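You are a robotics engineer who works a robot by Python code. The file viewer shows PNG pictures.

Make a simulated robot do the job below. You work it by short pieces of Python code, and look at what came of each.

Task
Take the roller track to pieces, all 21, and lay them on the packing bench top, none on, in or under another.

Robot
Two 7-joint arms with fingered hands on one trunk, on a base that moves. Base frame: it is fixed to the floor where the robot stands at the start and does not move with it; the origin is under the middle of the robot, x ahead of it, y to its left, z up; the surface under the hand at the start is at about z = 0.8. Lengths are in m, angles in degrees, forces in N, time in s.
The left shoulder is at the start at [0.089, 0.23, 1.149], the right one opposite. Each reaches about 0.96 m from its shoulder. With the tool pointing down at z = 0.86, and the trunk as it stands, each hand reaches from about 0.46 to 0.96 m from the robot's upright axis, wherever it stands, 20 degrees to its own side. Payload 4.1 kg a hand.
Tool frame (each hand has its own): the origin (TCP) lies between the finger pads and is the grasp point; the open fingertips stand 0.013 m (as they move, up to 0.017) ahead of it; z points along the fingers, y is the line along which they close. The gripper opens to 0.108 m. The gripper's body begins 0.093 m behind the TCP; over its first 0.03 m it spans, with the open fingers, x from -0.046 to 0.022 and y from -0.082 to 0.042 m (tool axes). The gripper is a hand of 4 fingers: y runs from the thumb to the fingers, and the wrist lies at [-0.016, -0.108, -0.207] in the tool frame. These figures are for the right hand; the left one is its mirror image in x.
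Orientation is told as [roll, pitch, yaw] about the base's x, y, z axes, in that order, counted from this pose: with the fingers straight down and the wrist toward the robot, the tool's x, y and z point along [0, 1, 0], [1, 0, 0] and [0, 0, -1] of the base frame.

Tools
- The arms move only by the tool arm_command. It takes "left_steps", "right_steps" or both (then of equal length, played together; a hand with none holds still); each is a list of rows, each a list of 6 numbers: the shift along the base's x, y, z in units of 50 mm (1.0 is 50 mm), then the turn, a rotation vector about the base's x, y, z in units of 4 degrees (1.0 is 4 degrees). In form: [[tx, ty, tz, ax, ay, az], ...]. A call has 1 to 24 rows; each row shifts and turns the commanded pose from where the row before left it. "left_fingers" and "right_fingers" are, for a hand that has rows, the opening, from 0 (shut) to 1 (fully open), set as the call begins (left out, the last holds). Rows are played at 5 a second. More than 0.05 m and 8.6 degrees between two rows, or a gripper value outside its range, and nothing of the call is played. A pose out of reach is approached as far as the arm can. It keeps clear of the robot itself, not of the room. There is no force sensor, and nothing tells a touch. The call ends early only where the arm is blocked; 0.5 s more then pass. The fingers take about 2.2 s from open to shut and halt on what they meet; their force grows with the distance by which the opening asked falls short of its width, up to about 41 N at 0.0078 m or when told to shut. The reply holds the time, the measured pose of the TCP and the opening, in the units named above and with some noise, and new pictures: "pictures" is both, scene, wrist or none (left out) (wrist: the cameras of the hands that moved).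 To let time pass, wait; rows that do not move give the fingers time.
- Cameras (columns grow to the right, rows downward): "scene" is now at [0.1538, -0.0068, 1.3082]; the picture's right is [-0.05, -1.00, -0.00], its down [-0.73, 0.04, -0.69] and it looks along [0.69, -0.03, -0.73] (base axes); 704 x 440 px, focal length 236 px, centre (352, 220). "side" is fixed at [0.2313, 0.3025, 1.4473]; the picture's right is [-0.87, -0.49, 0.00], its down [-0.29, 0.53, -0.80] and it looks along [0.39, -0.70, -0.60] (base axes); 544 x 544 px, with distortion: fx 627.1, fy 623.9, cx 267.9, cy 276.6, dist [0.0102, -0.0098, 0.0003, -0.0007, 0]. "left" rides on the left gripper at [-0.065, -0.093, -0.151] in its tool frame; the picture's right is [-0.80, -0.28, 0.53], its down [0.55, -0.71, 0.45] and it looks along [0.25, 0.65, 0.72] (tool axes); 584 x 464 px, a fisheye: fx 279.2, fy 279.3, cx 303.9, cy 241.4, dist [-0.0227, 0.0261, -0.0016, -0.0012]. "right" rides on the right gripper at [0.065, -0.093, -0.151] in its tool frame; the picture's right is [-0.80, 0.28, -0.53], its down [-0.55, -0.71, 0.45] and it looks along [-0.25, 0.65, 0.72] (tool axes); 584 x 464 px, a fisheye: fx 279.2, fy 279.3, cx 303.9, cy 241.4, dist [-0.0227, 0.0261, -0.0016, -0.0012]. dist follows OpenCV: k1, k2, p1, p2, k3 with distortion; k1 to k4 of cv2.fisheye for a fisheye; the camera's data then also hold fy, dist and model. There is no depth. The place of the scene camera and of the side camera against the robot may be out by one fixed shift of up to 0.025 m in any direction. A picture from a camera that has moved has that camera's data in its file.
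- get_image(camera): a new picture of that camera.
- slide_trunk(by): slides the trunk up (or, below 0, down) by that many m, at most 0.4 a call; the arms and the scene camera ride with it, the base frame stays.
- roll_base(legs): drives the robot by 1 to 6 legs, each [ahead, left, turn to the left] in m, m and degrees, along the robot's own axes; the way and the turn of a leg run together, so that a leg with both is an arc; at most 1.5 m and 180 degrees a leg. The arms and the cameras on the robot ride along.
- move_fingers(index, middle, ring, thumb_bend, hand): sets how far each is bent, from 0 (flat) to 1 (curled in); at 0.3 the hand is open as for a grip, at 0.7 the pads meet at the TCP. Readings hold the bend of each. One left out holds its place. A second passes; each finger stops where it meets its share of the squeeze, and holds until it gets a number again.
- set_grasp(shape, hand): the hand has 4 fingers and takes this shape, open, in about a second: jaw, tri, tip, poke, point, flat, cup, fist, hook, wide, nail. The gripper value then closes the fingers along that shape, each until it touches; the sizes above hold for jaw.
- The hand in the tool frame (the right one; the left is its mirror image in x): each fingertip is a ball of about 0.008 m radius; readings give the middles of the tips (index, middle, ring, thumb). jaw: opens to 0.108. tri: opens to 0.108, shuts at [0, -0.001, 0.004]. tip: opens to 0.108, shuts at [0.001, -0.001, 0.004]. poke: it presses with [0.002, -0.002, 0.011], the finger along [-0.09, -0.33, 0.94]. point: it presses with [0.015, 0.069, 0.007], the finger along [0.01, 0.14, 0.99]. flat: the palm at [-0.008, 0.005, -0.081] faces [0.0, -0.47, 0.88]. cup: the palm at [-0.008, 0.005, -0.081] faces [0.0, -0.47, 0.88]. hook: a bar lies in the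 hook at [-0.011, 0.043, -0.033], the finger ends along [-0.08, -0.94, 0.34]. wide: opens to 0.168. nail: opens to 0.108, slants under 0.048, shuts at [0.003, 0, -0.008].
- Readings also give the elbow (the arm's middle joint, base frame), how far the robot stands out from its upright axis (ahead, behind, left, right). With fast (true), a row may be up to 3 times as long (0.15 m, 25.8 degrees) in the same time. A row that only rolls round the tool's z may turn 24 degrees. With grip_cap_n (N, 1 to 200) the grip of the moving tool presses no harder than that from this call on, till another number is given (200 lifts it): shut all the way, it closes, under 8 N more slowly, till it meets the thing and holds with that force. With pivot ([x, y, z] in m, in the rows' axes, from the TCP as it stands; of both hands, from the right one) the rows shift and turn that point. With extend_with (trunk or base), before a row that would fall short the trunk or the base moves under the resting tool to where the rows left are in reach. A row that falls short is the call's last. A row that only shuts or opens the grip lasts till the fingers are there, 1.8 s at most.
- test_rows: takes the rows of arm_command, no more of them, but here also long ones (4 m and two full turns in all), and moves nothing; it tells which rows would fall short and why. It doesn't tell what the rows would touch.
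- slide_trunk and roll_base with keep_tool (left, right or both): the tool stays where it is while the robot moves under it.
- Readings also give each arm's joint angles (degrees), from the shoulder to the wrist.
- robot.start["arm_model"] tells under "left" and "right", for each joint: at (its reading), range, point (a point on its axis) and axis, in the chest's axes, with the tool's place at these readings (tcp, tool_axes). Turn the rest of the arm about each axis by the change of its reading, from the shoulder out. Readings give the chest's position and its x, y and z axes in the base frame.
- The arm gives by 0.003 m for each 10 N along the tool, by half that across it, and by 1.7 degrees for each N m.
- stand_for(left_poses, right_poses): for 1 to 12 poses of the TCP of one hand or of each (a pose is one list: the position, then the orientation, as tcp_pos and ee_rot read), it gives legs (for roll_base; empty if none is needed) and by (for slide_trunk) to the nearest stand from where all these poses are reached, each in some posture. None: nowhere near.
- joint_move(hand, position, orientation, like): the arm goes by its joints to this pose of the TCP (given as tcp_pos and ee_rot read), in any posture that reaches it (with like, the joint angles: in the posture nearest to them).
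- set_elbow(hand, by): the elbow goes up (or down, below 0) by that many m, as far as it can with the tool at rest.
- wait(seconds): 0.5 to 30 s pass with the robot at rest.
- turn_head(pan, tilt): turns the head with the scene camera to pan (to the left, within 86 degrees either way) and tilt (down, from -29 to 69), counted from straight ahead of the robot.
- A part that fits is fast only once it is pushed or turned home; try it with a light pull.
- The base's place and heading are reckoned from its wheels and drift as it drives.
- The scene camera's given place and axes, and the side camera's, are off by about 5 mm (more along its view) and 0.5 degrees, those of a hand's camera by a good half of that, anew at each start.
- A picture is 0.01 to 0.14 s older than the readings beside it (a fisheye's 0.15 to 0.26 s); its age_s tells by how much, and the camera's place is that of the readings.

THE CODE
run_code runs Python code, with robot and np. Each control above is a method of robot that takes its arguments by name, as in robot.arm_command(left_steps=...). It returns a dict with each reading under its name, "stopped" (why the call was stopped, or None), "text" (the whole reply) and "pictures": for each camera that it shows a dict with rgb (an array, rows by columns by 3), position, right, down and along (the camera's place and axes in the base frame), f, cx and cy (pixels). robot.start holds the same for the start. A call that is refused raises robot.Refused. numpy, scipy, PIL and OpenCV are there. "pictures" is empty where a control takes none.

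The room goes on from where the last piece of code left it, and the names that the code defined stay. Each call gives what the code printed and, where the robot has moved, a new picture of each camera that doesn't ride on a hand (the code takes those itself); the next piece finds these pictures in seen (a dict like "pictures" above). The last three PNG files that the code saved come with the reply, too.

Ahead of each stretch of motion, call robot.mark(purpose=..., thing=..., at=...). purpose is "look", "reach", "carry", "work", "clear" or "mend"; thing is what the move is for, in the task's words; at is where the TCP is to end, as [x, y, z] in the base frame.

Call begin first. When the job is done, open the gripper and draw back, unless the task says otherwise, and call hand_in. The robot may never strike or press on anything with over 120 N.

Request:
begin()

```text
The code runs in /workdir/runs/start0.
clock: 0.0
left_tcp_pos: [0.5801, -0.0064, 1.1516]
left_ee_rot: [0.0, 0.0, 0.2]
left_gripper_width: 0.1077
left_shape: jaw
left_bend: [0.3, 0.3, 0.3, 0.3]
left_fingertips: [[-0.0094, 0.0611, 0.0048], [0.0094, 0.0606, 0.0039], [0.0284, 0.0625, -0.0002], [0.0066, -0.061, 0.0021]]
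left_joint angles: [117.1, 46.6, -78.8, 93.9, -93.4, 84.0, -106.2]
left_elbow: [0.3965, 0.3358, 1.3521]
right_tcp_pos: [0.4664, -0.4882, 1.1164]
right_ee_rot: [-0.1, 0.1, 0.1]
right_gripper_width: 0.1076
right_shape: jaw
right_bend: [0.3, 0.3, 0.3, 0.3]
right_fingertips: [[0.0082, 0.0615, 0.0036], [-0.0101, 0.0629, 0.0038], [-0.0278, 0.0632, 0.0001], [-0.0078, -0.0608, 0.0024]]
right_joint angles: [15.9, 146.9, -39.6, 112.3, -21.5, 29.6, 153.4]
right_elbow: [0.0377, -0.4668, 1.4263]
trunk travel left (down, up): [-0.625, 0.315]
robot x, y, heading: [0.0021, 0.0021, -0.1]
stands out: [0.661, 0.289, 0.4, 0.617]
chest position: [0.0029, -0.0011, 1.1186]
chest axes: [[1.0, 0.0, -0.0031], [0.0, 1.0, 0.0015], [0.0031, -0.0015, 1.0]]
head pan, tilt: [-2.8, 46.4]
at 0 s; pictures: scene, side
```

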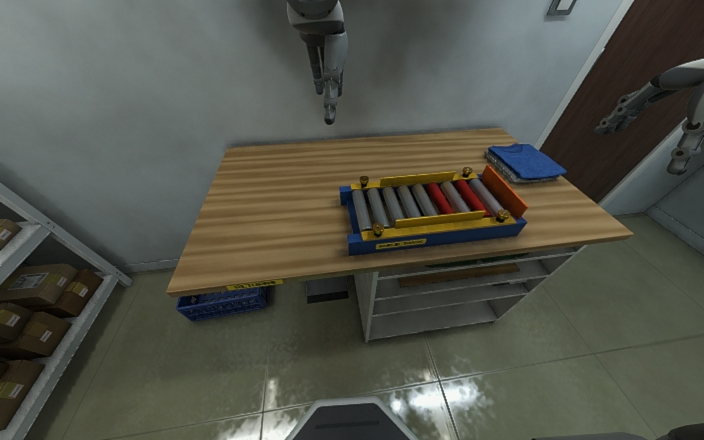

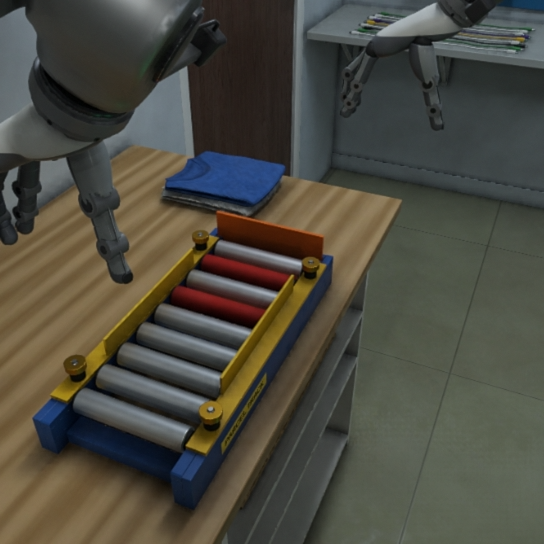

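```python
import numpy as np, cv2
from PIL import Image
print(robot.start.keys())
print(robot.start['text'])
for k,v in robot.start['pictures'].items():
    print(k, {a:(b if a!='rgb' else b.shape) for a,b in v.items()})
print(robot.start['arm_model'])
def save(name, rgb, box=None, s=1):
    im=rgb
    if box is not None:
        im=rgb[box[1]:box[3], box[0]:box[2]]
    im=cv2.resize(im,None,fx=s,fy=s,interpolation=cv2.INTER_CUBIC)
    Image.fromarray(im).save(name)
P=robot.start['pictures']
save('a.png',P['scene']['rgb'],(320,140,560,270),5)
save('b.png',P['side']['rgb'],(10,190,360,520),3)
```

```text
dict_keys(['stopped', 'text', 'clock', 'left_tcp_pos', 'left_ee_rot', 'left_gripper_width', 'left_shape', 'left_bend', 'left_fingertips', 'left_joint angles', 'left_elbow', 'right_tcp_pos', 'right_ee_rot', 'right_gripper_width', 'right_shape', 'right_bend', 'right_fingertips', 'right_joint angles', 'right_elbow', 'trunk travel left (down, up)', 'robot x, y, heading', 'stands out', 'chest position', 'chest axes', 'head pan, tilt', 'pictures', 'arm_model'])
clock: 0.0
left_tcp_pos: [0.5801, -0.0064, 1.1516]
left_ee_rot: [0.0, 0.0, 0.2]
left_gripper_width: 0.1077
left_shape: jaw
left_bend: [0.3, 0.3, 0.3, 0.3]
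left_fingertips: [[-0.0094, 0.0611, 0.0048], [0.0094, 0.0606, 0.0039], [0.0284, 0.0625, -0.0002], [0.0066, -0.061, 0.0021]]
left_joint angles: [117.1, 46.6, -78.8, 93.9, -93.4, 84.0, -106.2]
left_elbow: [0.3965, 0.3358, 1.3521]
right_tcp_pos: [0.4664, -0.4882, 1.1164]
right_ee_rot: [-0.1, 0.1, 0.1]
right_gripper_width: 0.1076
right_shape: jaw
right_bend: [0.3, 0.3, 0.3, 0.3]
right_fingertips: [[0.0082, 0.0615, 0.0036], [-0.0101, 0.0629, 0.0038], [-0.0278, 0.0632, 0.0001], [-0.0078, -0.0608, 0.0024]]
right_joint angles: [15.9, 146.9, -39.6, 112.3, -21.5, 29.6, 153.4]
right_elbow: [0.0377, -0.4668, 1.4263]
trunk travel left (down, up): [-0.625, 0.315]
robot x, y, heading: [0.0021, 0.0021, -0.1]
stands out: [0.661, 0.289, 0.4, 0.617]
chest position: [0.0029, -0.0011, 1.1186]
chest axes: [[1.0, 0.0, -0.0031], [0.0, 1.0, 0.0015], [0.0031, -0.0015, 1.0]]
head pan, tilt: [-2.8, 46.4]
scene {'position': array([ 0.1538, -0.0068,  1.3082]), 'right': array([-0.0489, -0.9988, -0.0013]), 'down': array([-0.7258,  0.0364, -0.6869]), 'along': array([ 0.6862, -0.0326, -0.7267]), 'f': 236.4, 'cx': 352.0, 'cy': 220.0, 'age_s': 0.03, 'rgb': (440, 704, 3)}
right {'position': array([ 0.3733, -0.4215,  1.2664]), 'right': array([ 0.282 , -0.7996,  0.5301]), 'down': array([-0.708 , -0.5464, -0.4476]), 'along': array([ 0.6475, -0.2491, -0.7202]), 'f': 279.2, 'cx': 303.9, 'cy': 241.4, 'fy': 279.3, 'dist': array([-0.0227,  0.0261, -0.0016, -0.0012]), 'model': 'fisheye', 'age_s': 0.196, 'rgb': (464, 584, 3)}
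left {'position': array([ 0.485 , -0.0722,  1.3034]), 'right': array([-0.2816, -0.7986, -0.532 ]), 'down': array([-0.7075,  0.5473, -0.4471]), 'along': array([ 0.6482,  0.2505, -0.7191]), 'f': 279.2, 'cx': 303.9, 'cy': 241.4, 'fy': 279.3, 'dist': array([-0.0227,  0.0261, -0.0016, -0.0012]), 'model': 'fisheye', 'age_s': 0.197, 'rgb': (464, 584, 3)}
side {'position': array([0.2313, 0.3025, 1.4473]), 'right': array([-0.8724, -0.4887,  0.    ]), 'down': array([-0.2945,  0.5258, -0.798 ]), 'along': array([ 0.39  , -0.6962, -0.6026]), 'f': 627.1, 'cx': 267.9, 'cy': 276.6, 'fy': 623.9, 'dist': array([ 0.0102, -0.0098,  0.0003, -0.0007,  0.    ]), 'model': 'radial', 'age_s': 0.078, 'rgb': (544, 544, 3)}
{'left': {'at': [117.06, 46.56, -78.79, 93.88, -93.37, 84.0, -106.23], 'range': [[-66.0, 170.0], [-23.0, 147.0], [-147.0, 147.0], [2.0, 144.0], [-164.0, 164.0], [-115.0, 115.0], [-172.0, 172.0]], 'point': [[0.0666, 0.1673, 0.0003], [0.0858, 0.2316, 0.0305], [0.1748, 0.272, 0.0908], [0.3931, 0.337, 0.2356], [0.4484, 0.2453, 0.2617], [0.463, 0.0127, 0.2437], [0.4964, 0.0127, 0.2]], 'axis': [[0.0009, -0.9558, -0.2941], [-0.4575, -0.2619, 0.8497], [-0.7744, -0.3522, -0.5256], [0.5337, 0.0823, -0.8416], [-0.2865, 0.954, -0.0884], [0.7629, 0.283, 0.5813], [-0.6063, 0.0012, 0.7952]], 'slides': [False, False, False, False, False, False, False], 'tcp': [0.5724, -0.0039, 0.0374], 'tool_axes': [[-0.0022, 1.0, -0.0031], [1.0, 0.0022, 0.0056], [0.0056, -0.0031, -1.0]]}, 'right': {'at': [15.93, 146.88, -39.61, 112.26, -21.47, 29.58, 153.43], 'range': [[-66.0, 170.0], [-23.0, 147.0], [-147.0, 147.0], [2.0, 144.0], [-164.0, 164.0], [-115.0, 115.0], [-172.0, 172.0]], 'point': [[0.0666, -0.164, 0.0007], [0.0725, -0.2374, 0.0017], [0.0521, -0.3008, 0.0952], [0.0321, -0.4636, 0.3095], [0.1301, -0.5087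, 0.287], [0.3504, -0.5002, 0.2094], [0.3837, -0.5004, 0.1656]], 'axis': [[-0.0009, -0.9549, 0.2969], [-0.9608, -0.0815, -0.2651], [-0.1779, -0.5524, 0.8144], [0.4485, 0.6911, 0.5667], [0.878, -0.2221, -0.424], [0.3562, 0.8949, 0.2689], [0.6057, -0.0021, -0.7957]], 'slides': [False, False, False, False, False, False, False], 'tcp': [0.4596, -0.4846, 0.0029], 'tool_axes': [[0.0004, 1.0, -0.0023], [1.0, -0.0004, 0.0049], [0.0049, -0.0023, -1.0]]}}
at 0 s; pictures: a.png, b.png
```

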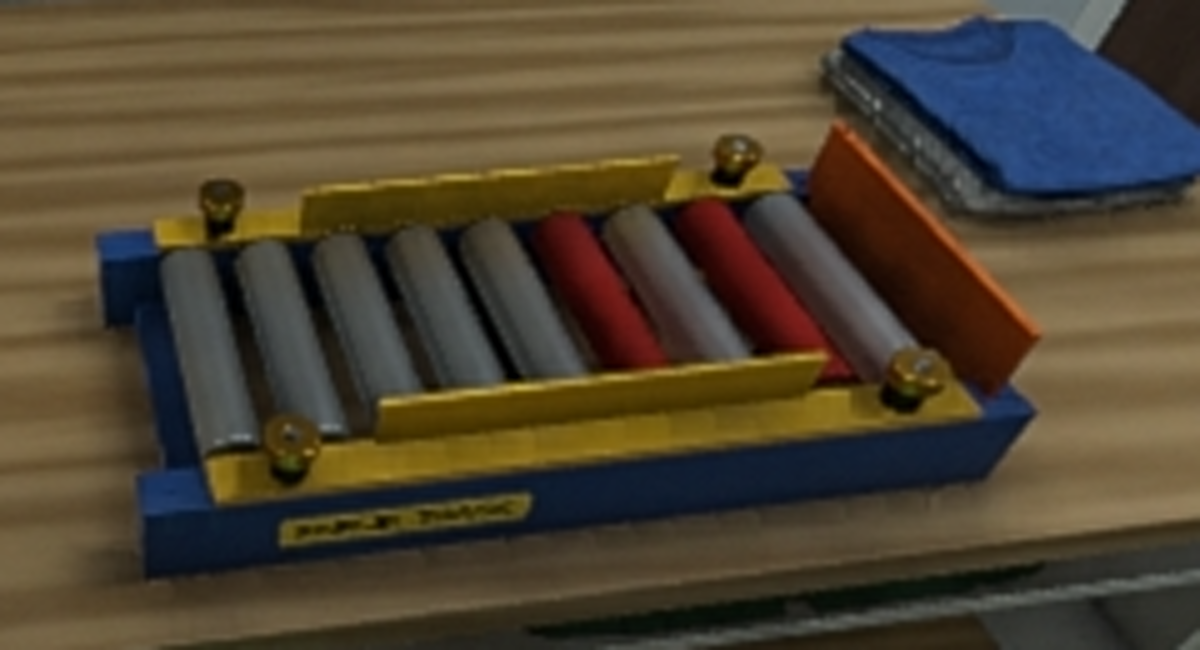

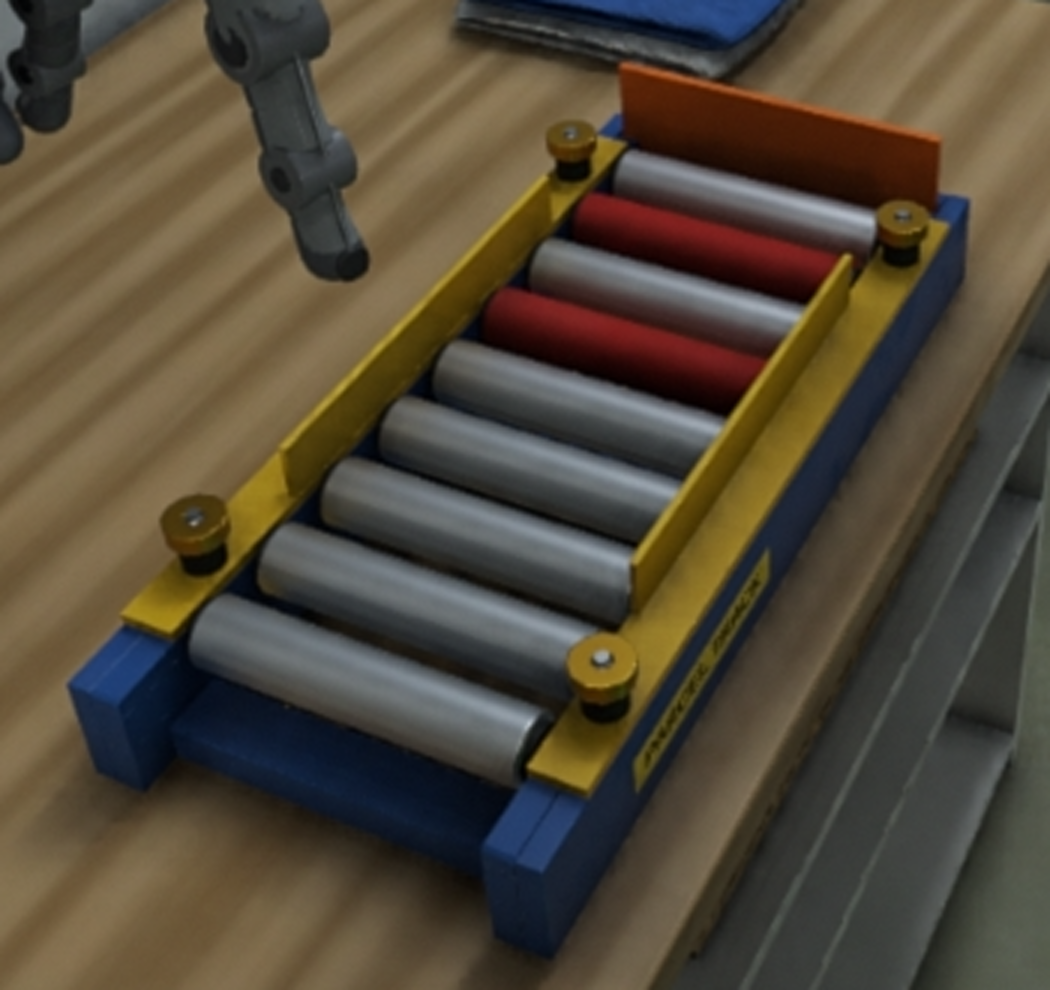

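```python
save('a.png',P['left']['rgb'],None,2)
save('b.png',P['right']['rgb'],None,2)
save('c.png',P['scene']['rgb'],None,2)
```

```text
at 0 s; pictures: a.png, b.png, c.png
```

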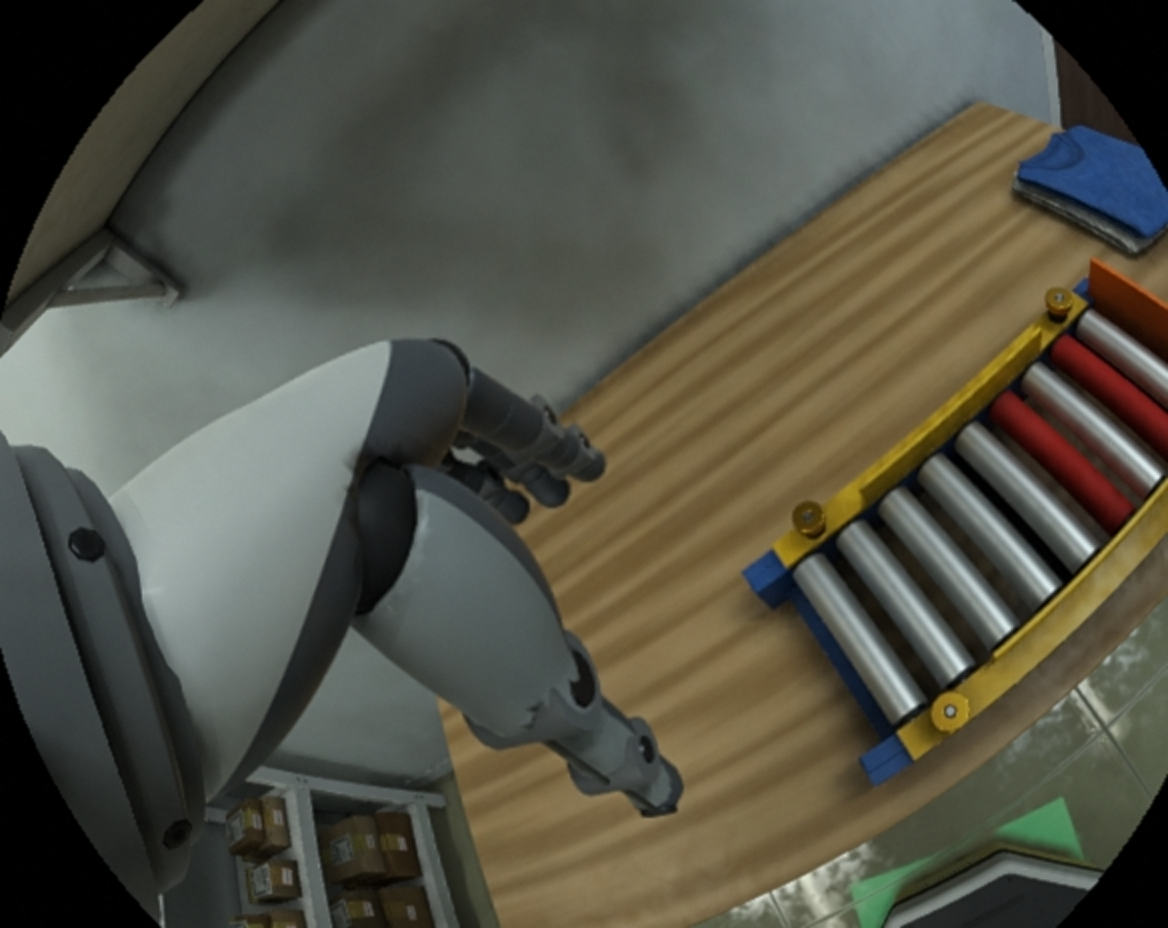

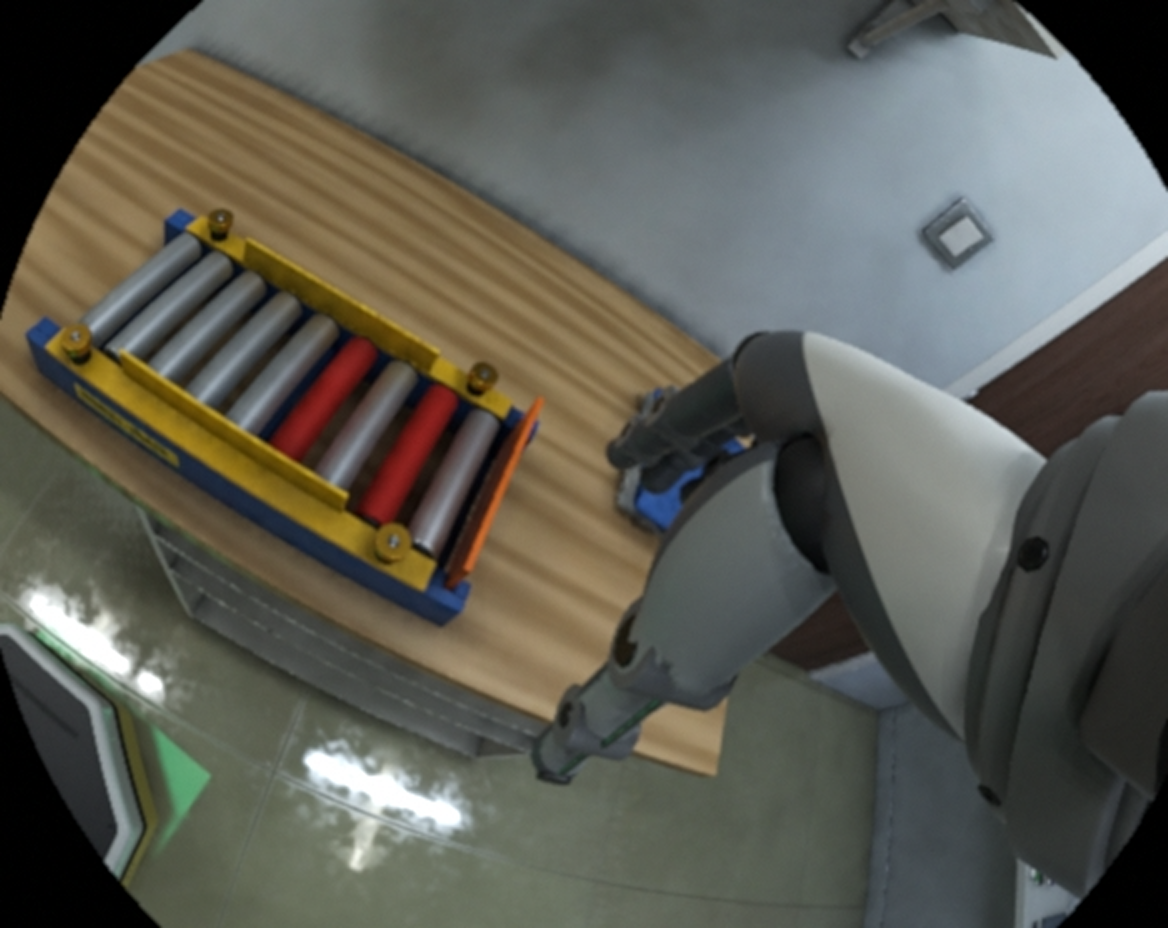

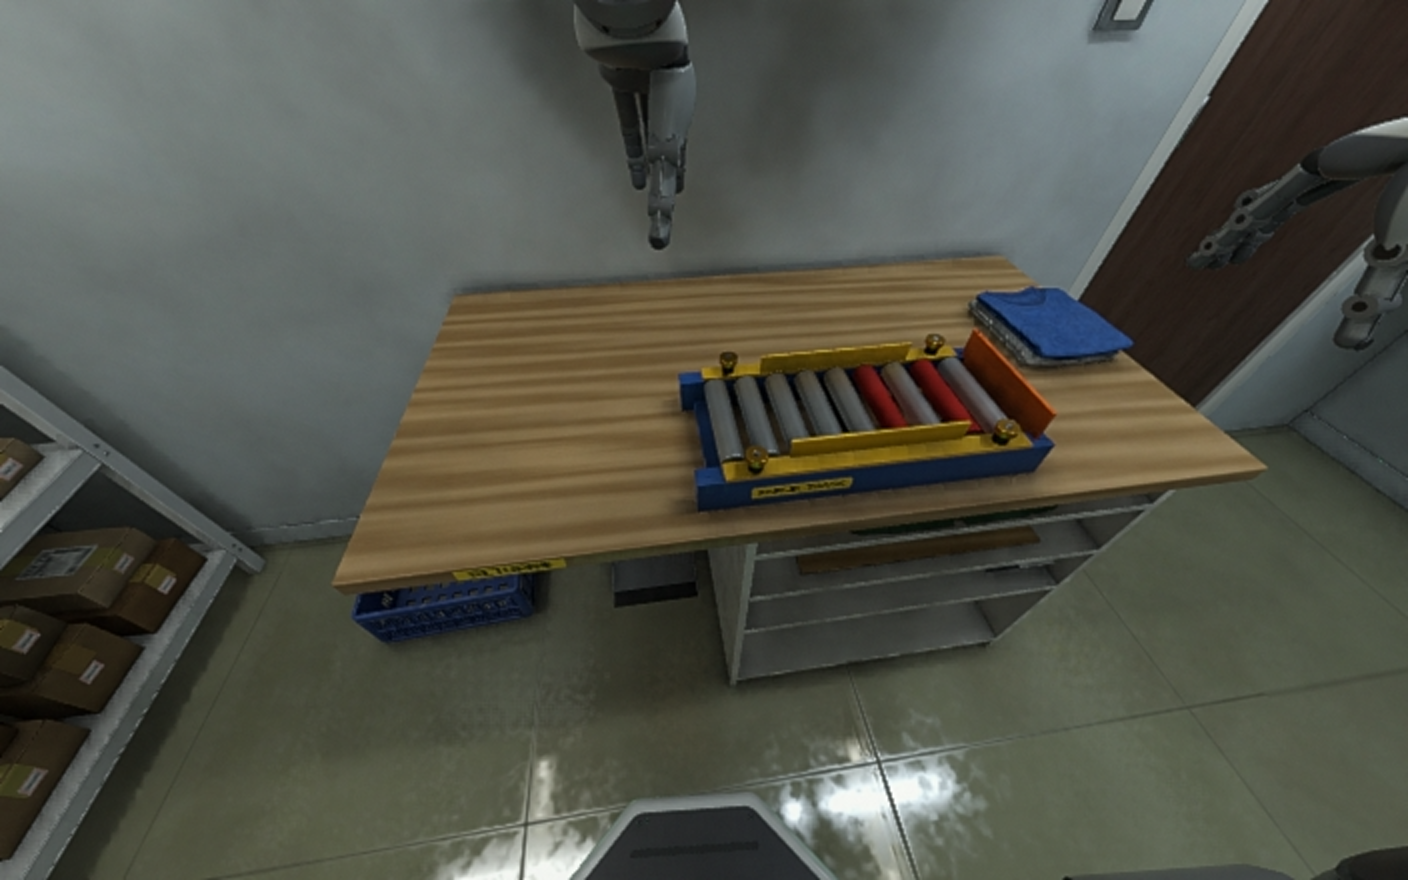

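```python
def camR(c): 
    R=np.array([c['right'],c['down'],c['along']],float)
    U,S,Vt=np.linalg.svd(R); return U@Vt
def proj(c,X):
    X=np.atleast_2d(np.array(X,float))
    p=(X-c['position'])@camR(c).T
    fx=c['f']; fy=c.get('fy',fx); m=c.get('model')
    if m=='fisheye':
        r=np.hypot(p[:,0],p[:,1]); th=np.arctan2(r,p[:,2]); k=c['dist']
        td=th*(1+k[0]*th**2+k[1]*th**4+k[2]*th**6+k[3]*th**8)
        x=p[:,0]/np.maximum(r,1e-9)*td; y=p[:,1]/np.maximum(r,1e-9)*td
    else:
        x=p[:,0]/p[:,2]; y=p[:,1]/p[:,2]
        if m=='radial':
            k1,k2,p1,p2,k3=c['dist']; r2=x*x+y*y; f=1+k1*r2+k2*r2**2+k3*r2**3
            x,y=x*f+2*p1*x*y+p2*(r2+2*x*x), y*f+p1*(r2+2*y*y)+2*p2*x*y
    return np.stack([fx*x+c['cx'],fy*y+c['cy']],1)
def ray(c,uv):
    fx=c['f']; fy=c.get('fy',fx); m=c.get('model')
    x=(uv[0]-c['cx'])/fx; y=(uv[1]-c['cy'])/fy
    if m=='fisheye':
        td=np.hypot(x,y); k=c['dist']; th=td
        for _ in range(20):
            th=td/(1+k[0]*th**2+k[1]*th**4+k[2]*th**6+k[3]*th**8)
        d=np.array([np.sin(th)*x/max(td,1e-9),np.sin(th)*y/max(td,1e-9),np.cos(th)])
    else:
        if m=='radial':
            k1,k2,p1,p2,k3=c['dist']; x0,y0=x,y
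            for _ in range(10):
                r2=x*x+y*y; f=1+k1*r2+k2*r2**2+k3*r2**3
                x=(x0-2*p1*x*y-p2*(r2+2*x*x))/f; y=(y0-p1*(r2+2*y*y)-2*p2*x*y)/f
        d=np.array([x,y,1.]); d/=np.linalg.norm(d)
    return camR(c).T@d
def onz(c,uv,z):
    d=ray(c,uv); t=(z-c['position'][2])/d[2]; return c['position']+t*d
def tri(obs):
    A=np.zeros((3,3)); b=np.zeros(3)
    for c,uv in obs:
        d=ray(c,uv); M=np.eye(3)-np.outer(d,d); A+=M; b+=M@c['position']
    X=np.linalg.solve(A,b)
    return X,[np.round(proj(c,X)[0]-uv,1) for c,uv in obs]
def avg(cam,n=6):
    ims=[];cs=[]
    for i in range(n):
        r=robot.get_image(camera=cam); c=r['pictures'][cam]; ims.append(c['rgb'].astype(float)); cs.append(c)
    c=dict(cs[-1]); c['rgb']=np.clip(np.mean(ims,0)+.5,0,255).astype(np.uint8)
    for k in ['position','right','down','along']: c[k]=np.mean([q[k] for q in cs],0)
    return c
def zoom(name,c,box,s,gamma=1.0,grid=10,pts=None):
    im=c['rgb'][box[1]:box[3],box[0]:box[2]].astype(float)/255
    im=(im**gamma*255).astype(np.uint8)
    im=cv2.resize(im,None,fx=s,fy=s,interpolation=cv2.INTER_CUBIC).copy()
    if grid:
        for u in range((box[0]//grid+1)*grid,box[2],grid):
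            x=int((u-box[0]+.5)*s); cv2.line(im,(x,0),(x,8),(255,255,255),1); cv2.putText(im,str(u),(x-12,20),0,0.35,(255,255,255),1)
        for v in range((box[1]//grid+1)*grid,box[3],grid):
            y=int((v-box[1]+.5)*s); cv2.line(im,(0,y),(8,y),(255,255,255),1); cv2.putText(im,str(v),(10,y+4),0,0.35,(255,255,255),1)
    if pts is not None:
        for p in proj(c,pts):
            cv2.drawMarker(im,(int((p[0]-box[0]+.5)*s),int((p[1]-box[1]+.5)*s)),(0,255,0),cv2.MARKER_CROSS,9,1)
    if name: Image.fromarray(im).save(name)
    return im
C0={k:avg(k,6) for k in ['scene','side','left','right']}
for k in C0: print(k,C0[k]['position'])
zoom('a.png',C0['side'],(20,340,260,520),5,0.7)
zoom('b.png',C0['left'],(360,240,520,400),7,0.7)
zoom('c.png',C0['right'],(130,160,290,320),7,0.7)
```

```text
scene [ 0.1538 -0.0068  1.3082]
side [0.2313 0.3025 1.4473]
left [ 0.485  -0.0722  1.3034]
right [ 0.3733 -0.4215  1.2664]
at 0 s; pictures: a.png, b.png, c.png
```

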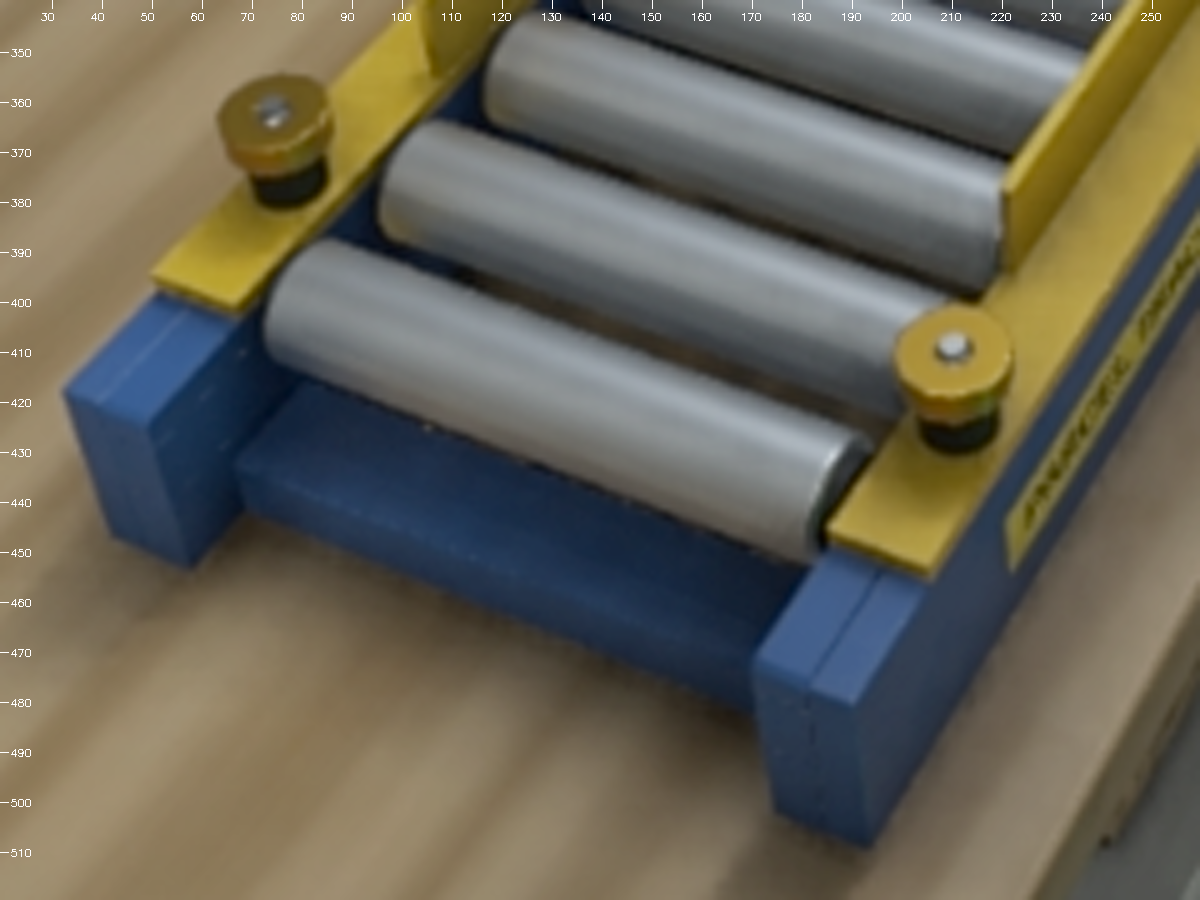

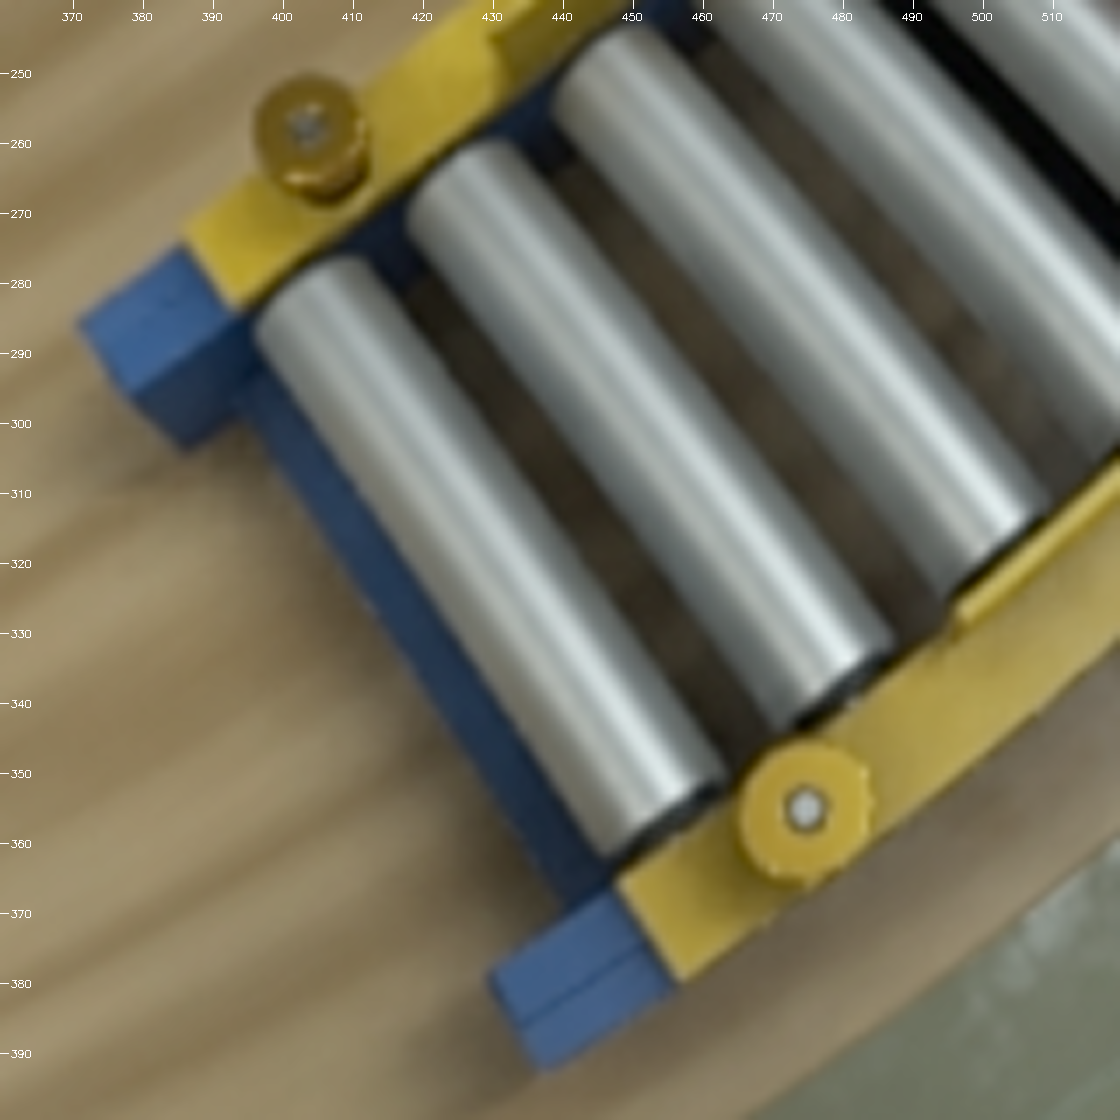

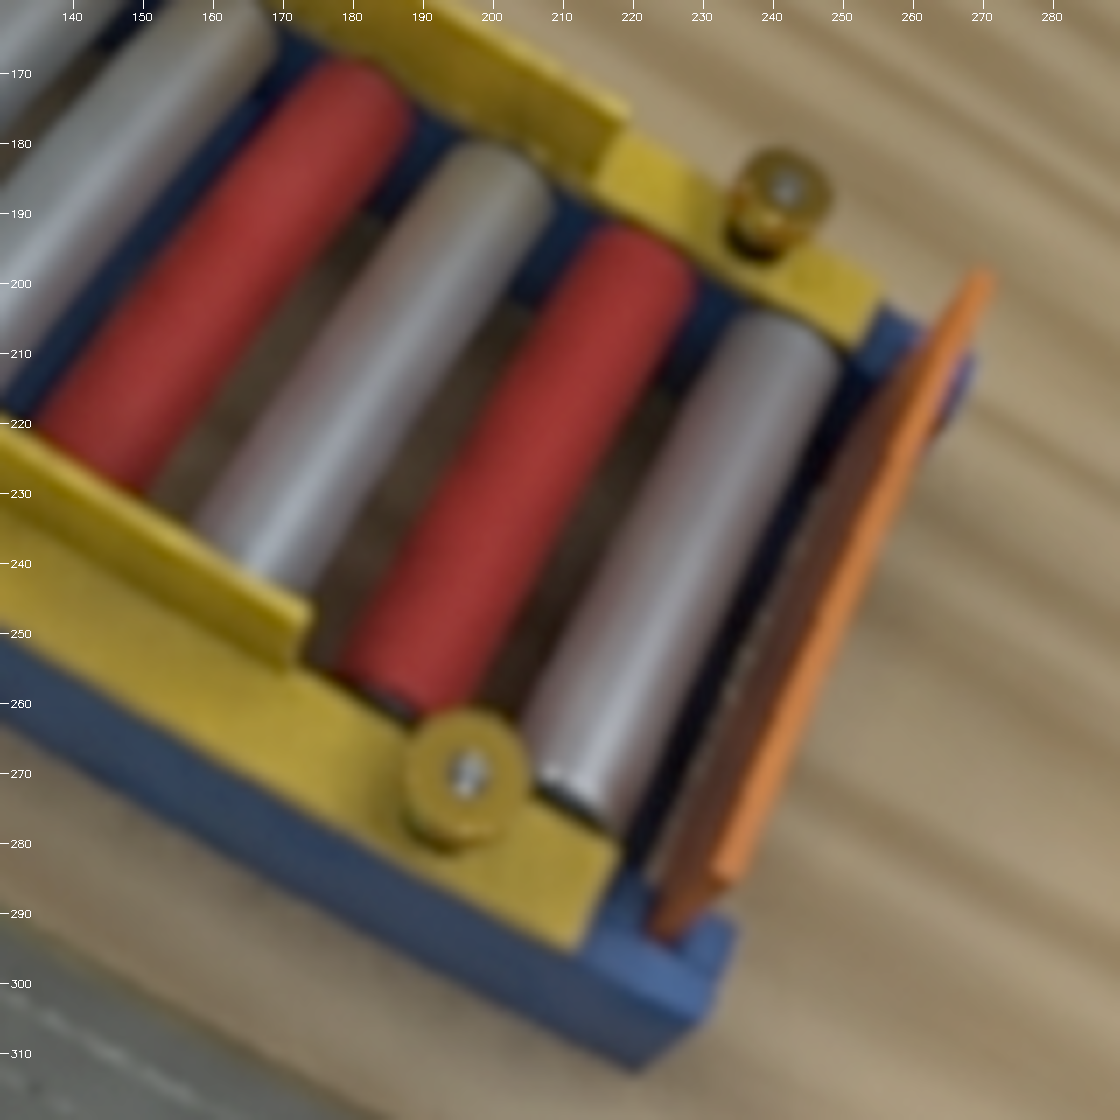

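```python
guess={'FL':{'side':(74.5,362),'left':(403.5,257.5),'right':(110,108),'scene':(364,179)},
'NL':{'side':(210.3,409),'left':(474.5,355),'right':(37.5,168.5),'scene':(378,227)},
'FR':{'side':(200,234),'left':(529,148),'right':(241.8,186.3),'scene':(467,170)},
'NR':{'side':(310.5,261),'right':(196.3,270),'scene':(504,212)}}
rows=[]
for n,g in guess.items():
    r=[]
    for cam in ['side','left','right','scene']:
        if cam in g:
            u,v=map(lambda a:int(round(a)),g[cam]); im=zoom(None,C0[cam],(u-14,v-10,u+14,v+18),10,0.7,grid=5)
        else: im=np.zeros((280,280,3),np.uint8)
        r.append(im)
    rows.append(np.hstack(r))
Image.fromarray(np.vstack(rows)).save('a.png')
for n,g in guess.items():
    print(n,tri([(C0[k],np.array(v)) for k,v in g.items()]))
    if 'left' in g: print('  hands',tri([(C0[k],np.array(g[k])) for k in ['left','right']]))
```

```text
FL (array([ 0.7154154 , -0.07347027,  0.88460528]), [array([3.6, 0.7]), array([-5.1, -2.1]), array([-1.1,  0.6]), array([1.5, 0.5])])
  hands (array([ 0.70724201, -0.08021859,  0.89150619]), [array([-0.5, -2.4]), array([-1.7,  1.2])])
NL (array([ 0.51970285, -0.09065617,  0.88958816]), [array([5.9, 0.2]), array([-6.8, -4.1]), array([-2.1, -0.6]), array([2.1, 1. ])])
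  hands (array([ 0.51406254, -0.09776111,  0.89474708]), [array([-0.6, -3.8]), array([-2.9,  1.6])])
FR (array([ 0.74191893, -0.3958905 ,  0.88704532]), [array([ 4. , -0.4]), array([-6. ,  0.5]), array([-0.8, -1.1]), array([3. , 0.3])])
  hands (array([ 0.7293511 , -0.39875011,  0.89749181]), [array([-0.1, -0.5]), array([-0.4,  0.3])])
NR (array([ 0.55541132, -0.41229576,  0.88595051]), [array([0.8, 0.5]), array([ 0.8, -4. ]), array([1.2, 1.6])])
at 0 s; pictures: a.png
```

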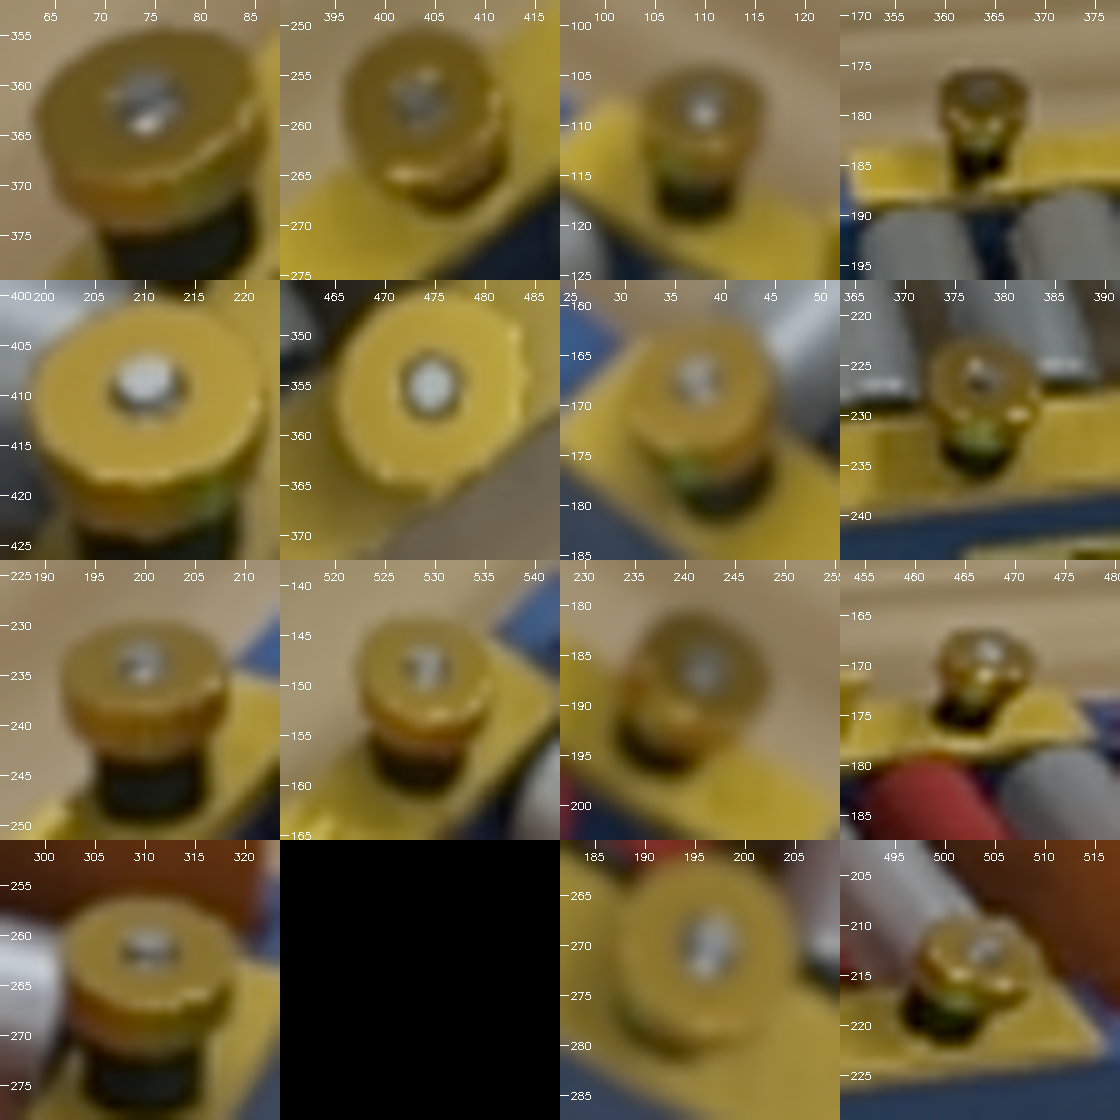

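```python
zoom('a.png',C0['side'],(170,195,350,330),7,0.7)
zoom('b.png',C0['right'],(0,90,160,250),7,0.7)
zoom('c.png',C0['left'],(470,110,584,270),7,0.7)
```

```text
at 0 s; pictures: a.png, b.png, c.png
```

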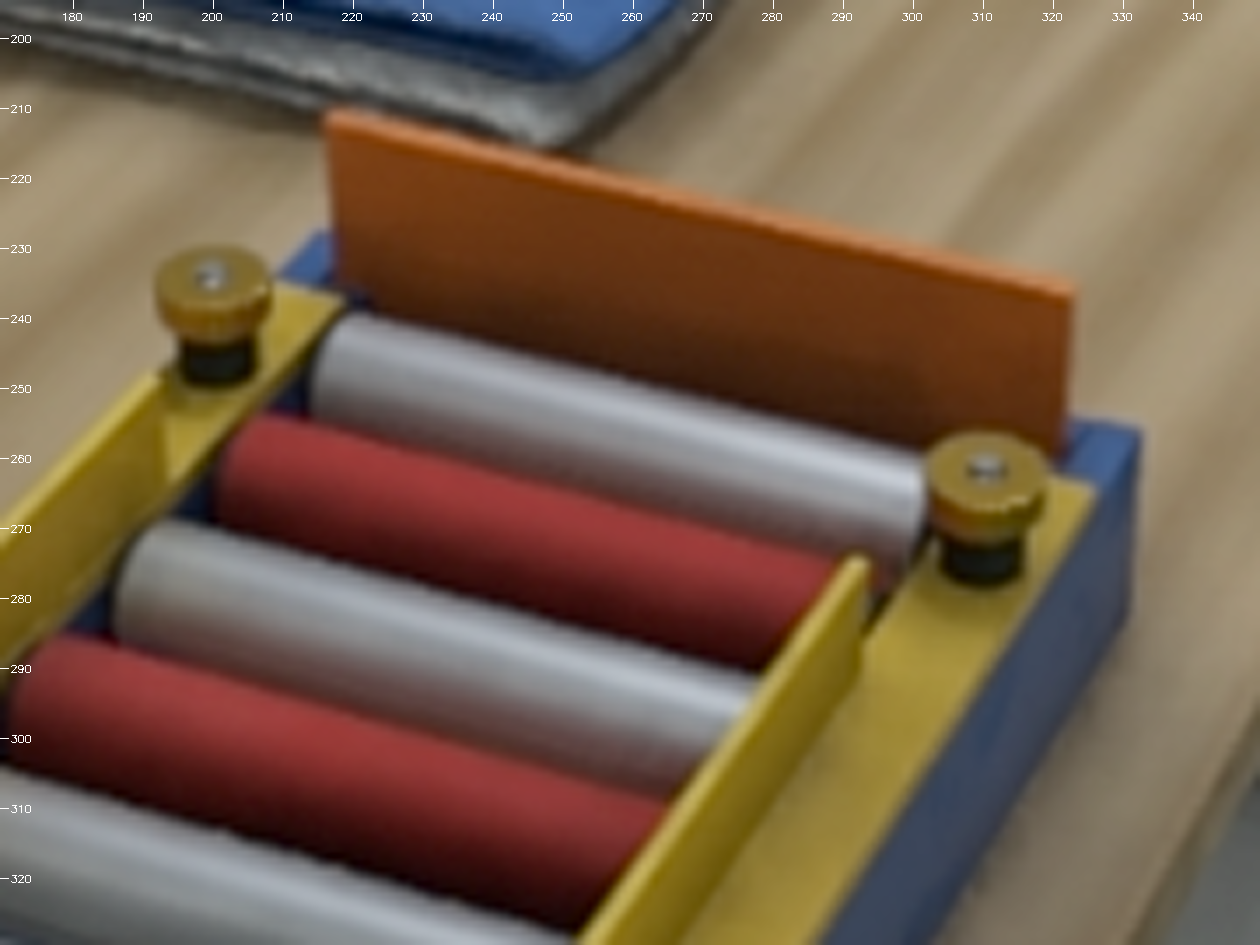

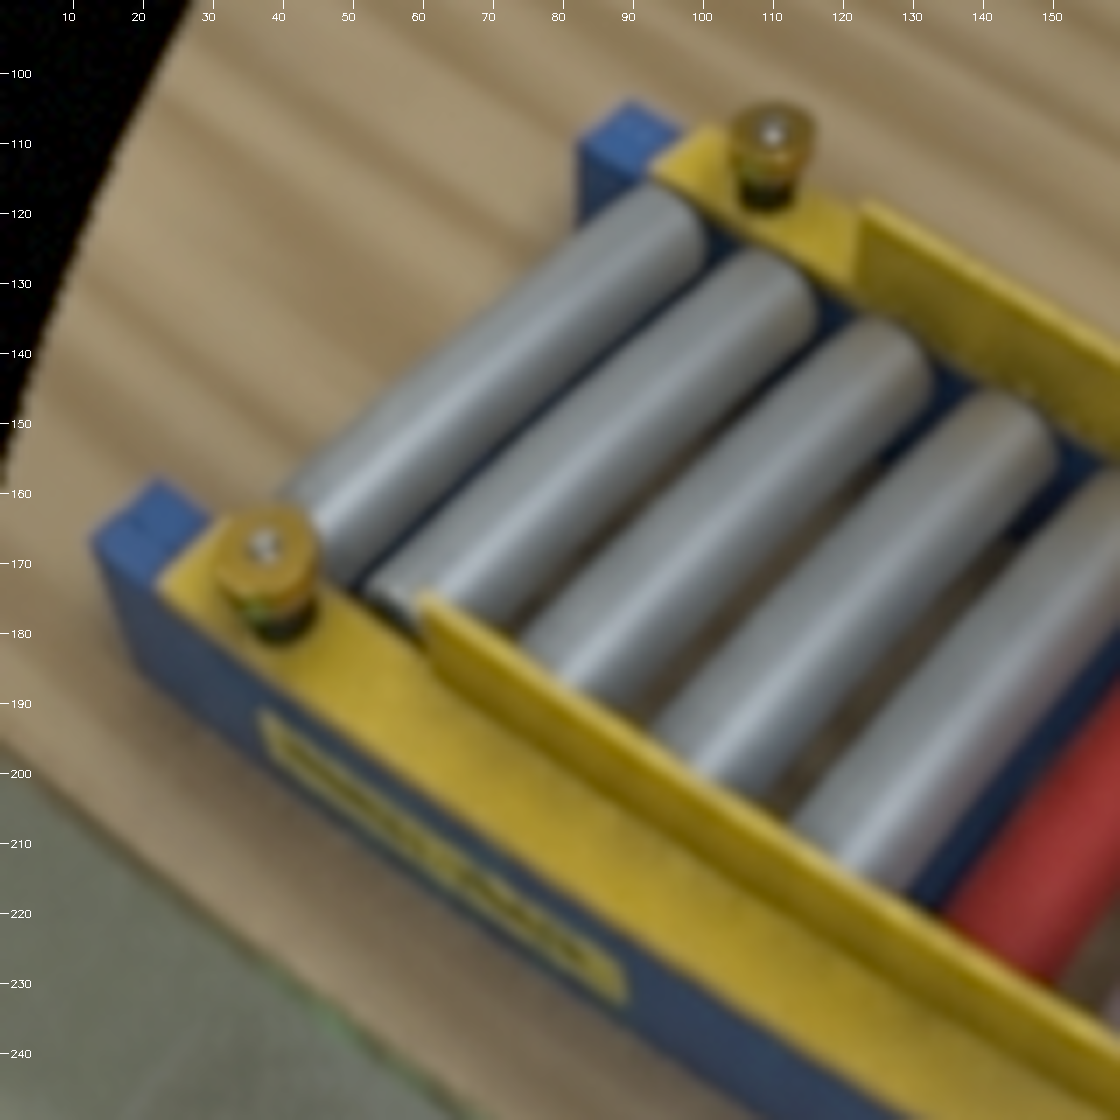

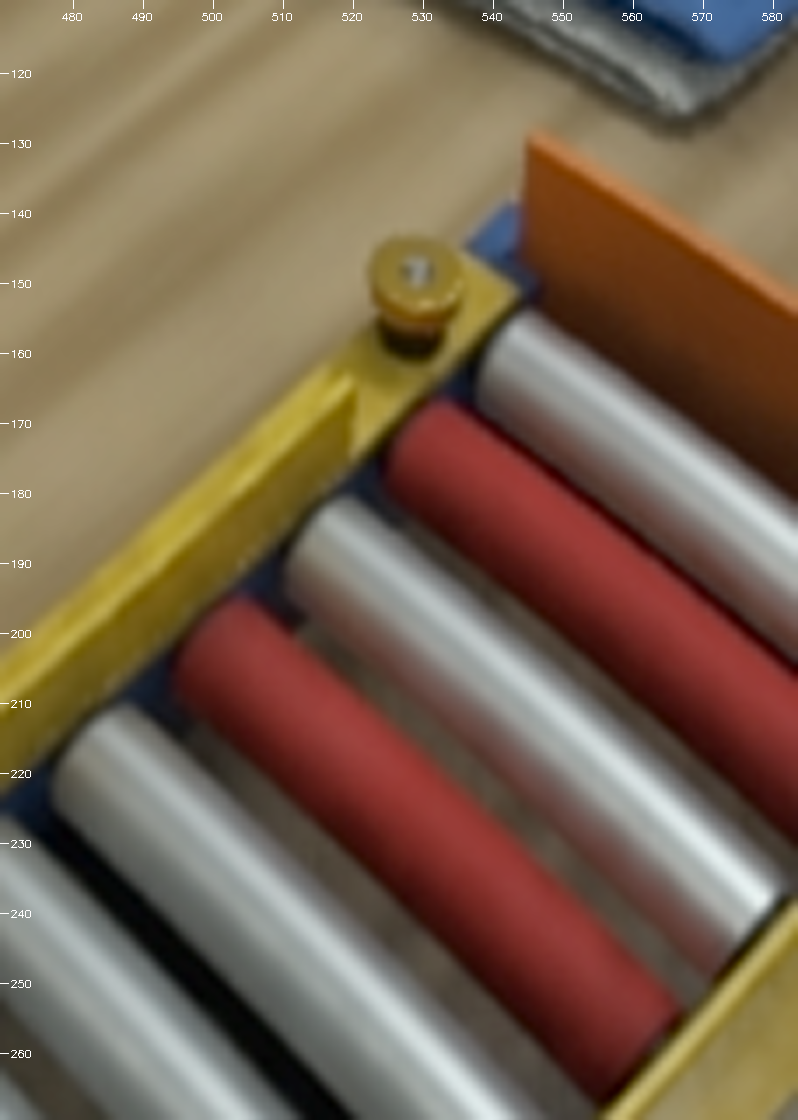

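```python
zoom('a.png',C0['scene'],(330,165,440,265),10,0.7)
zoom('b.png',C0['scene'],(435,150,545,250),10,0.7)
for cam,pts in {'scene':[(166,292),(227,147.5),(501,128),(634,234)]}.items():
    for p in pts: print(np.round(onz(C0[cam],p,0.8),3))
```

```text
[0.428 0.409 0.8  ]
[1.075 0.471 0.8  ]
[ 1.189 -0.754  0.8  ]
[ 0.54  -0.814  0.8  ]
at 0 s; pictures: a.png, b.png
```

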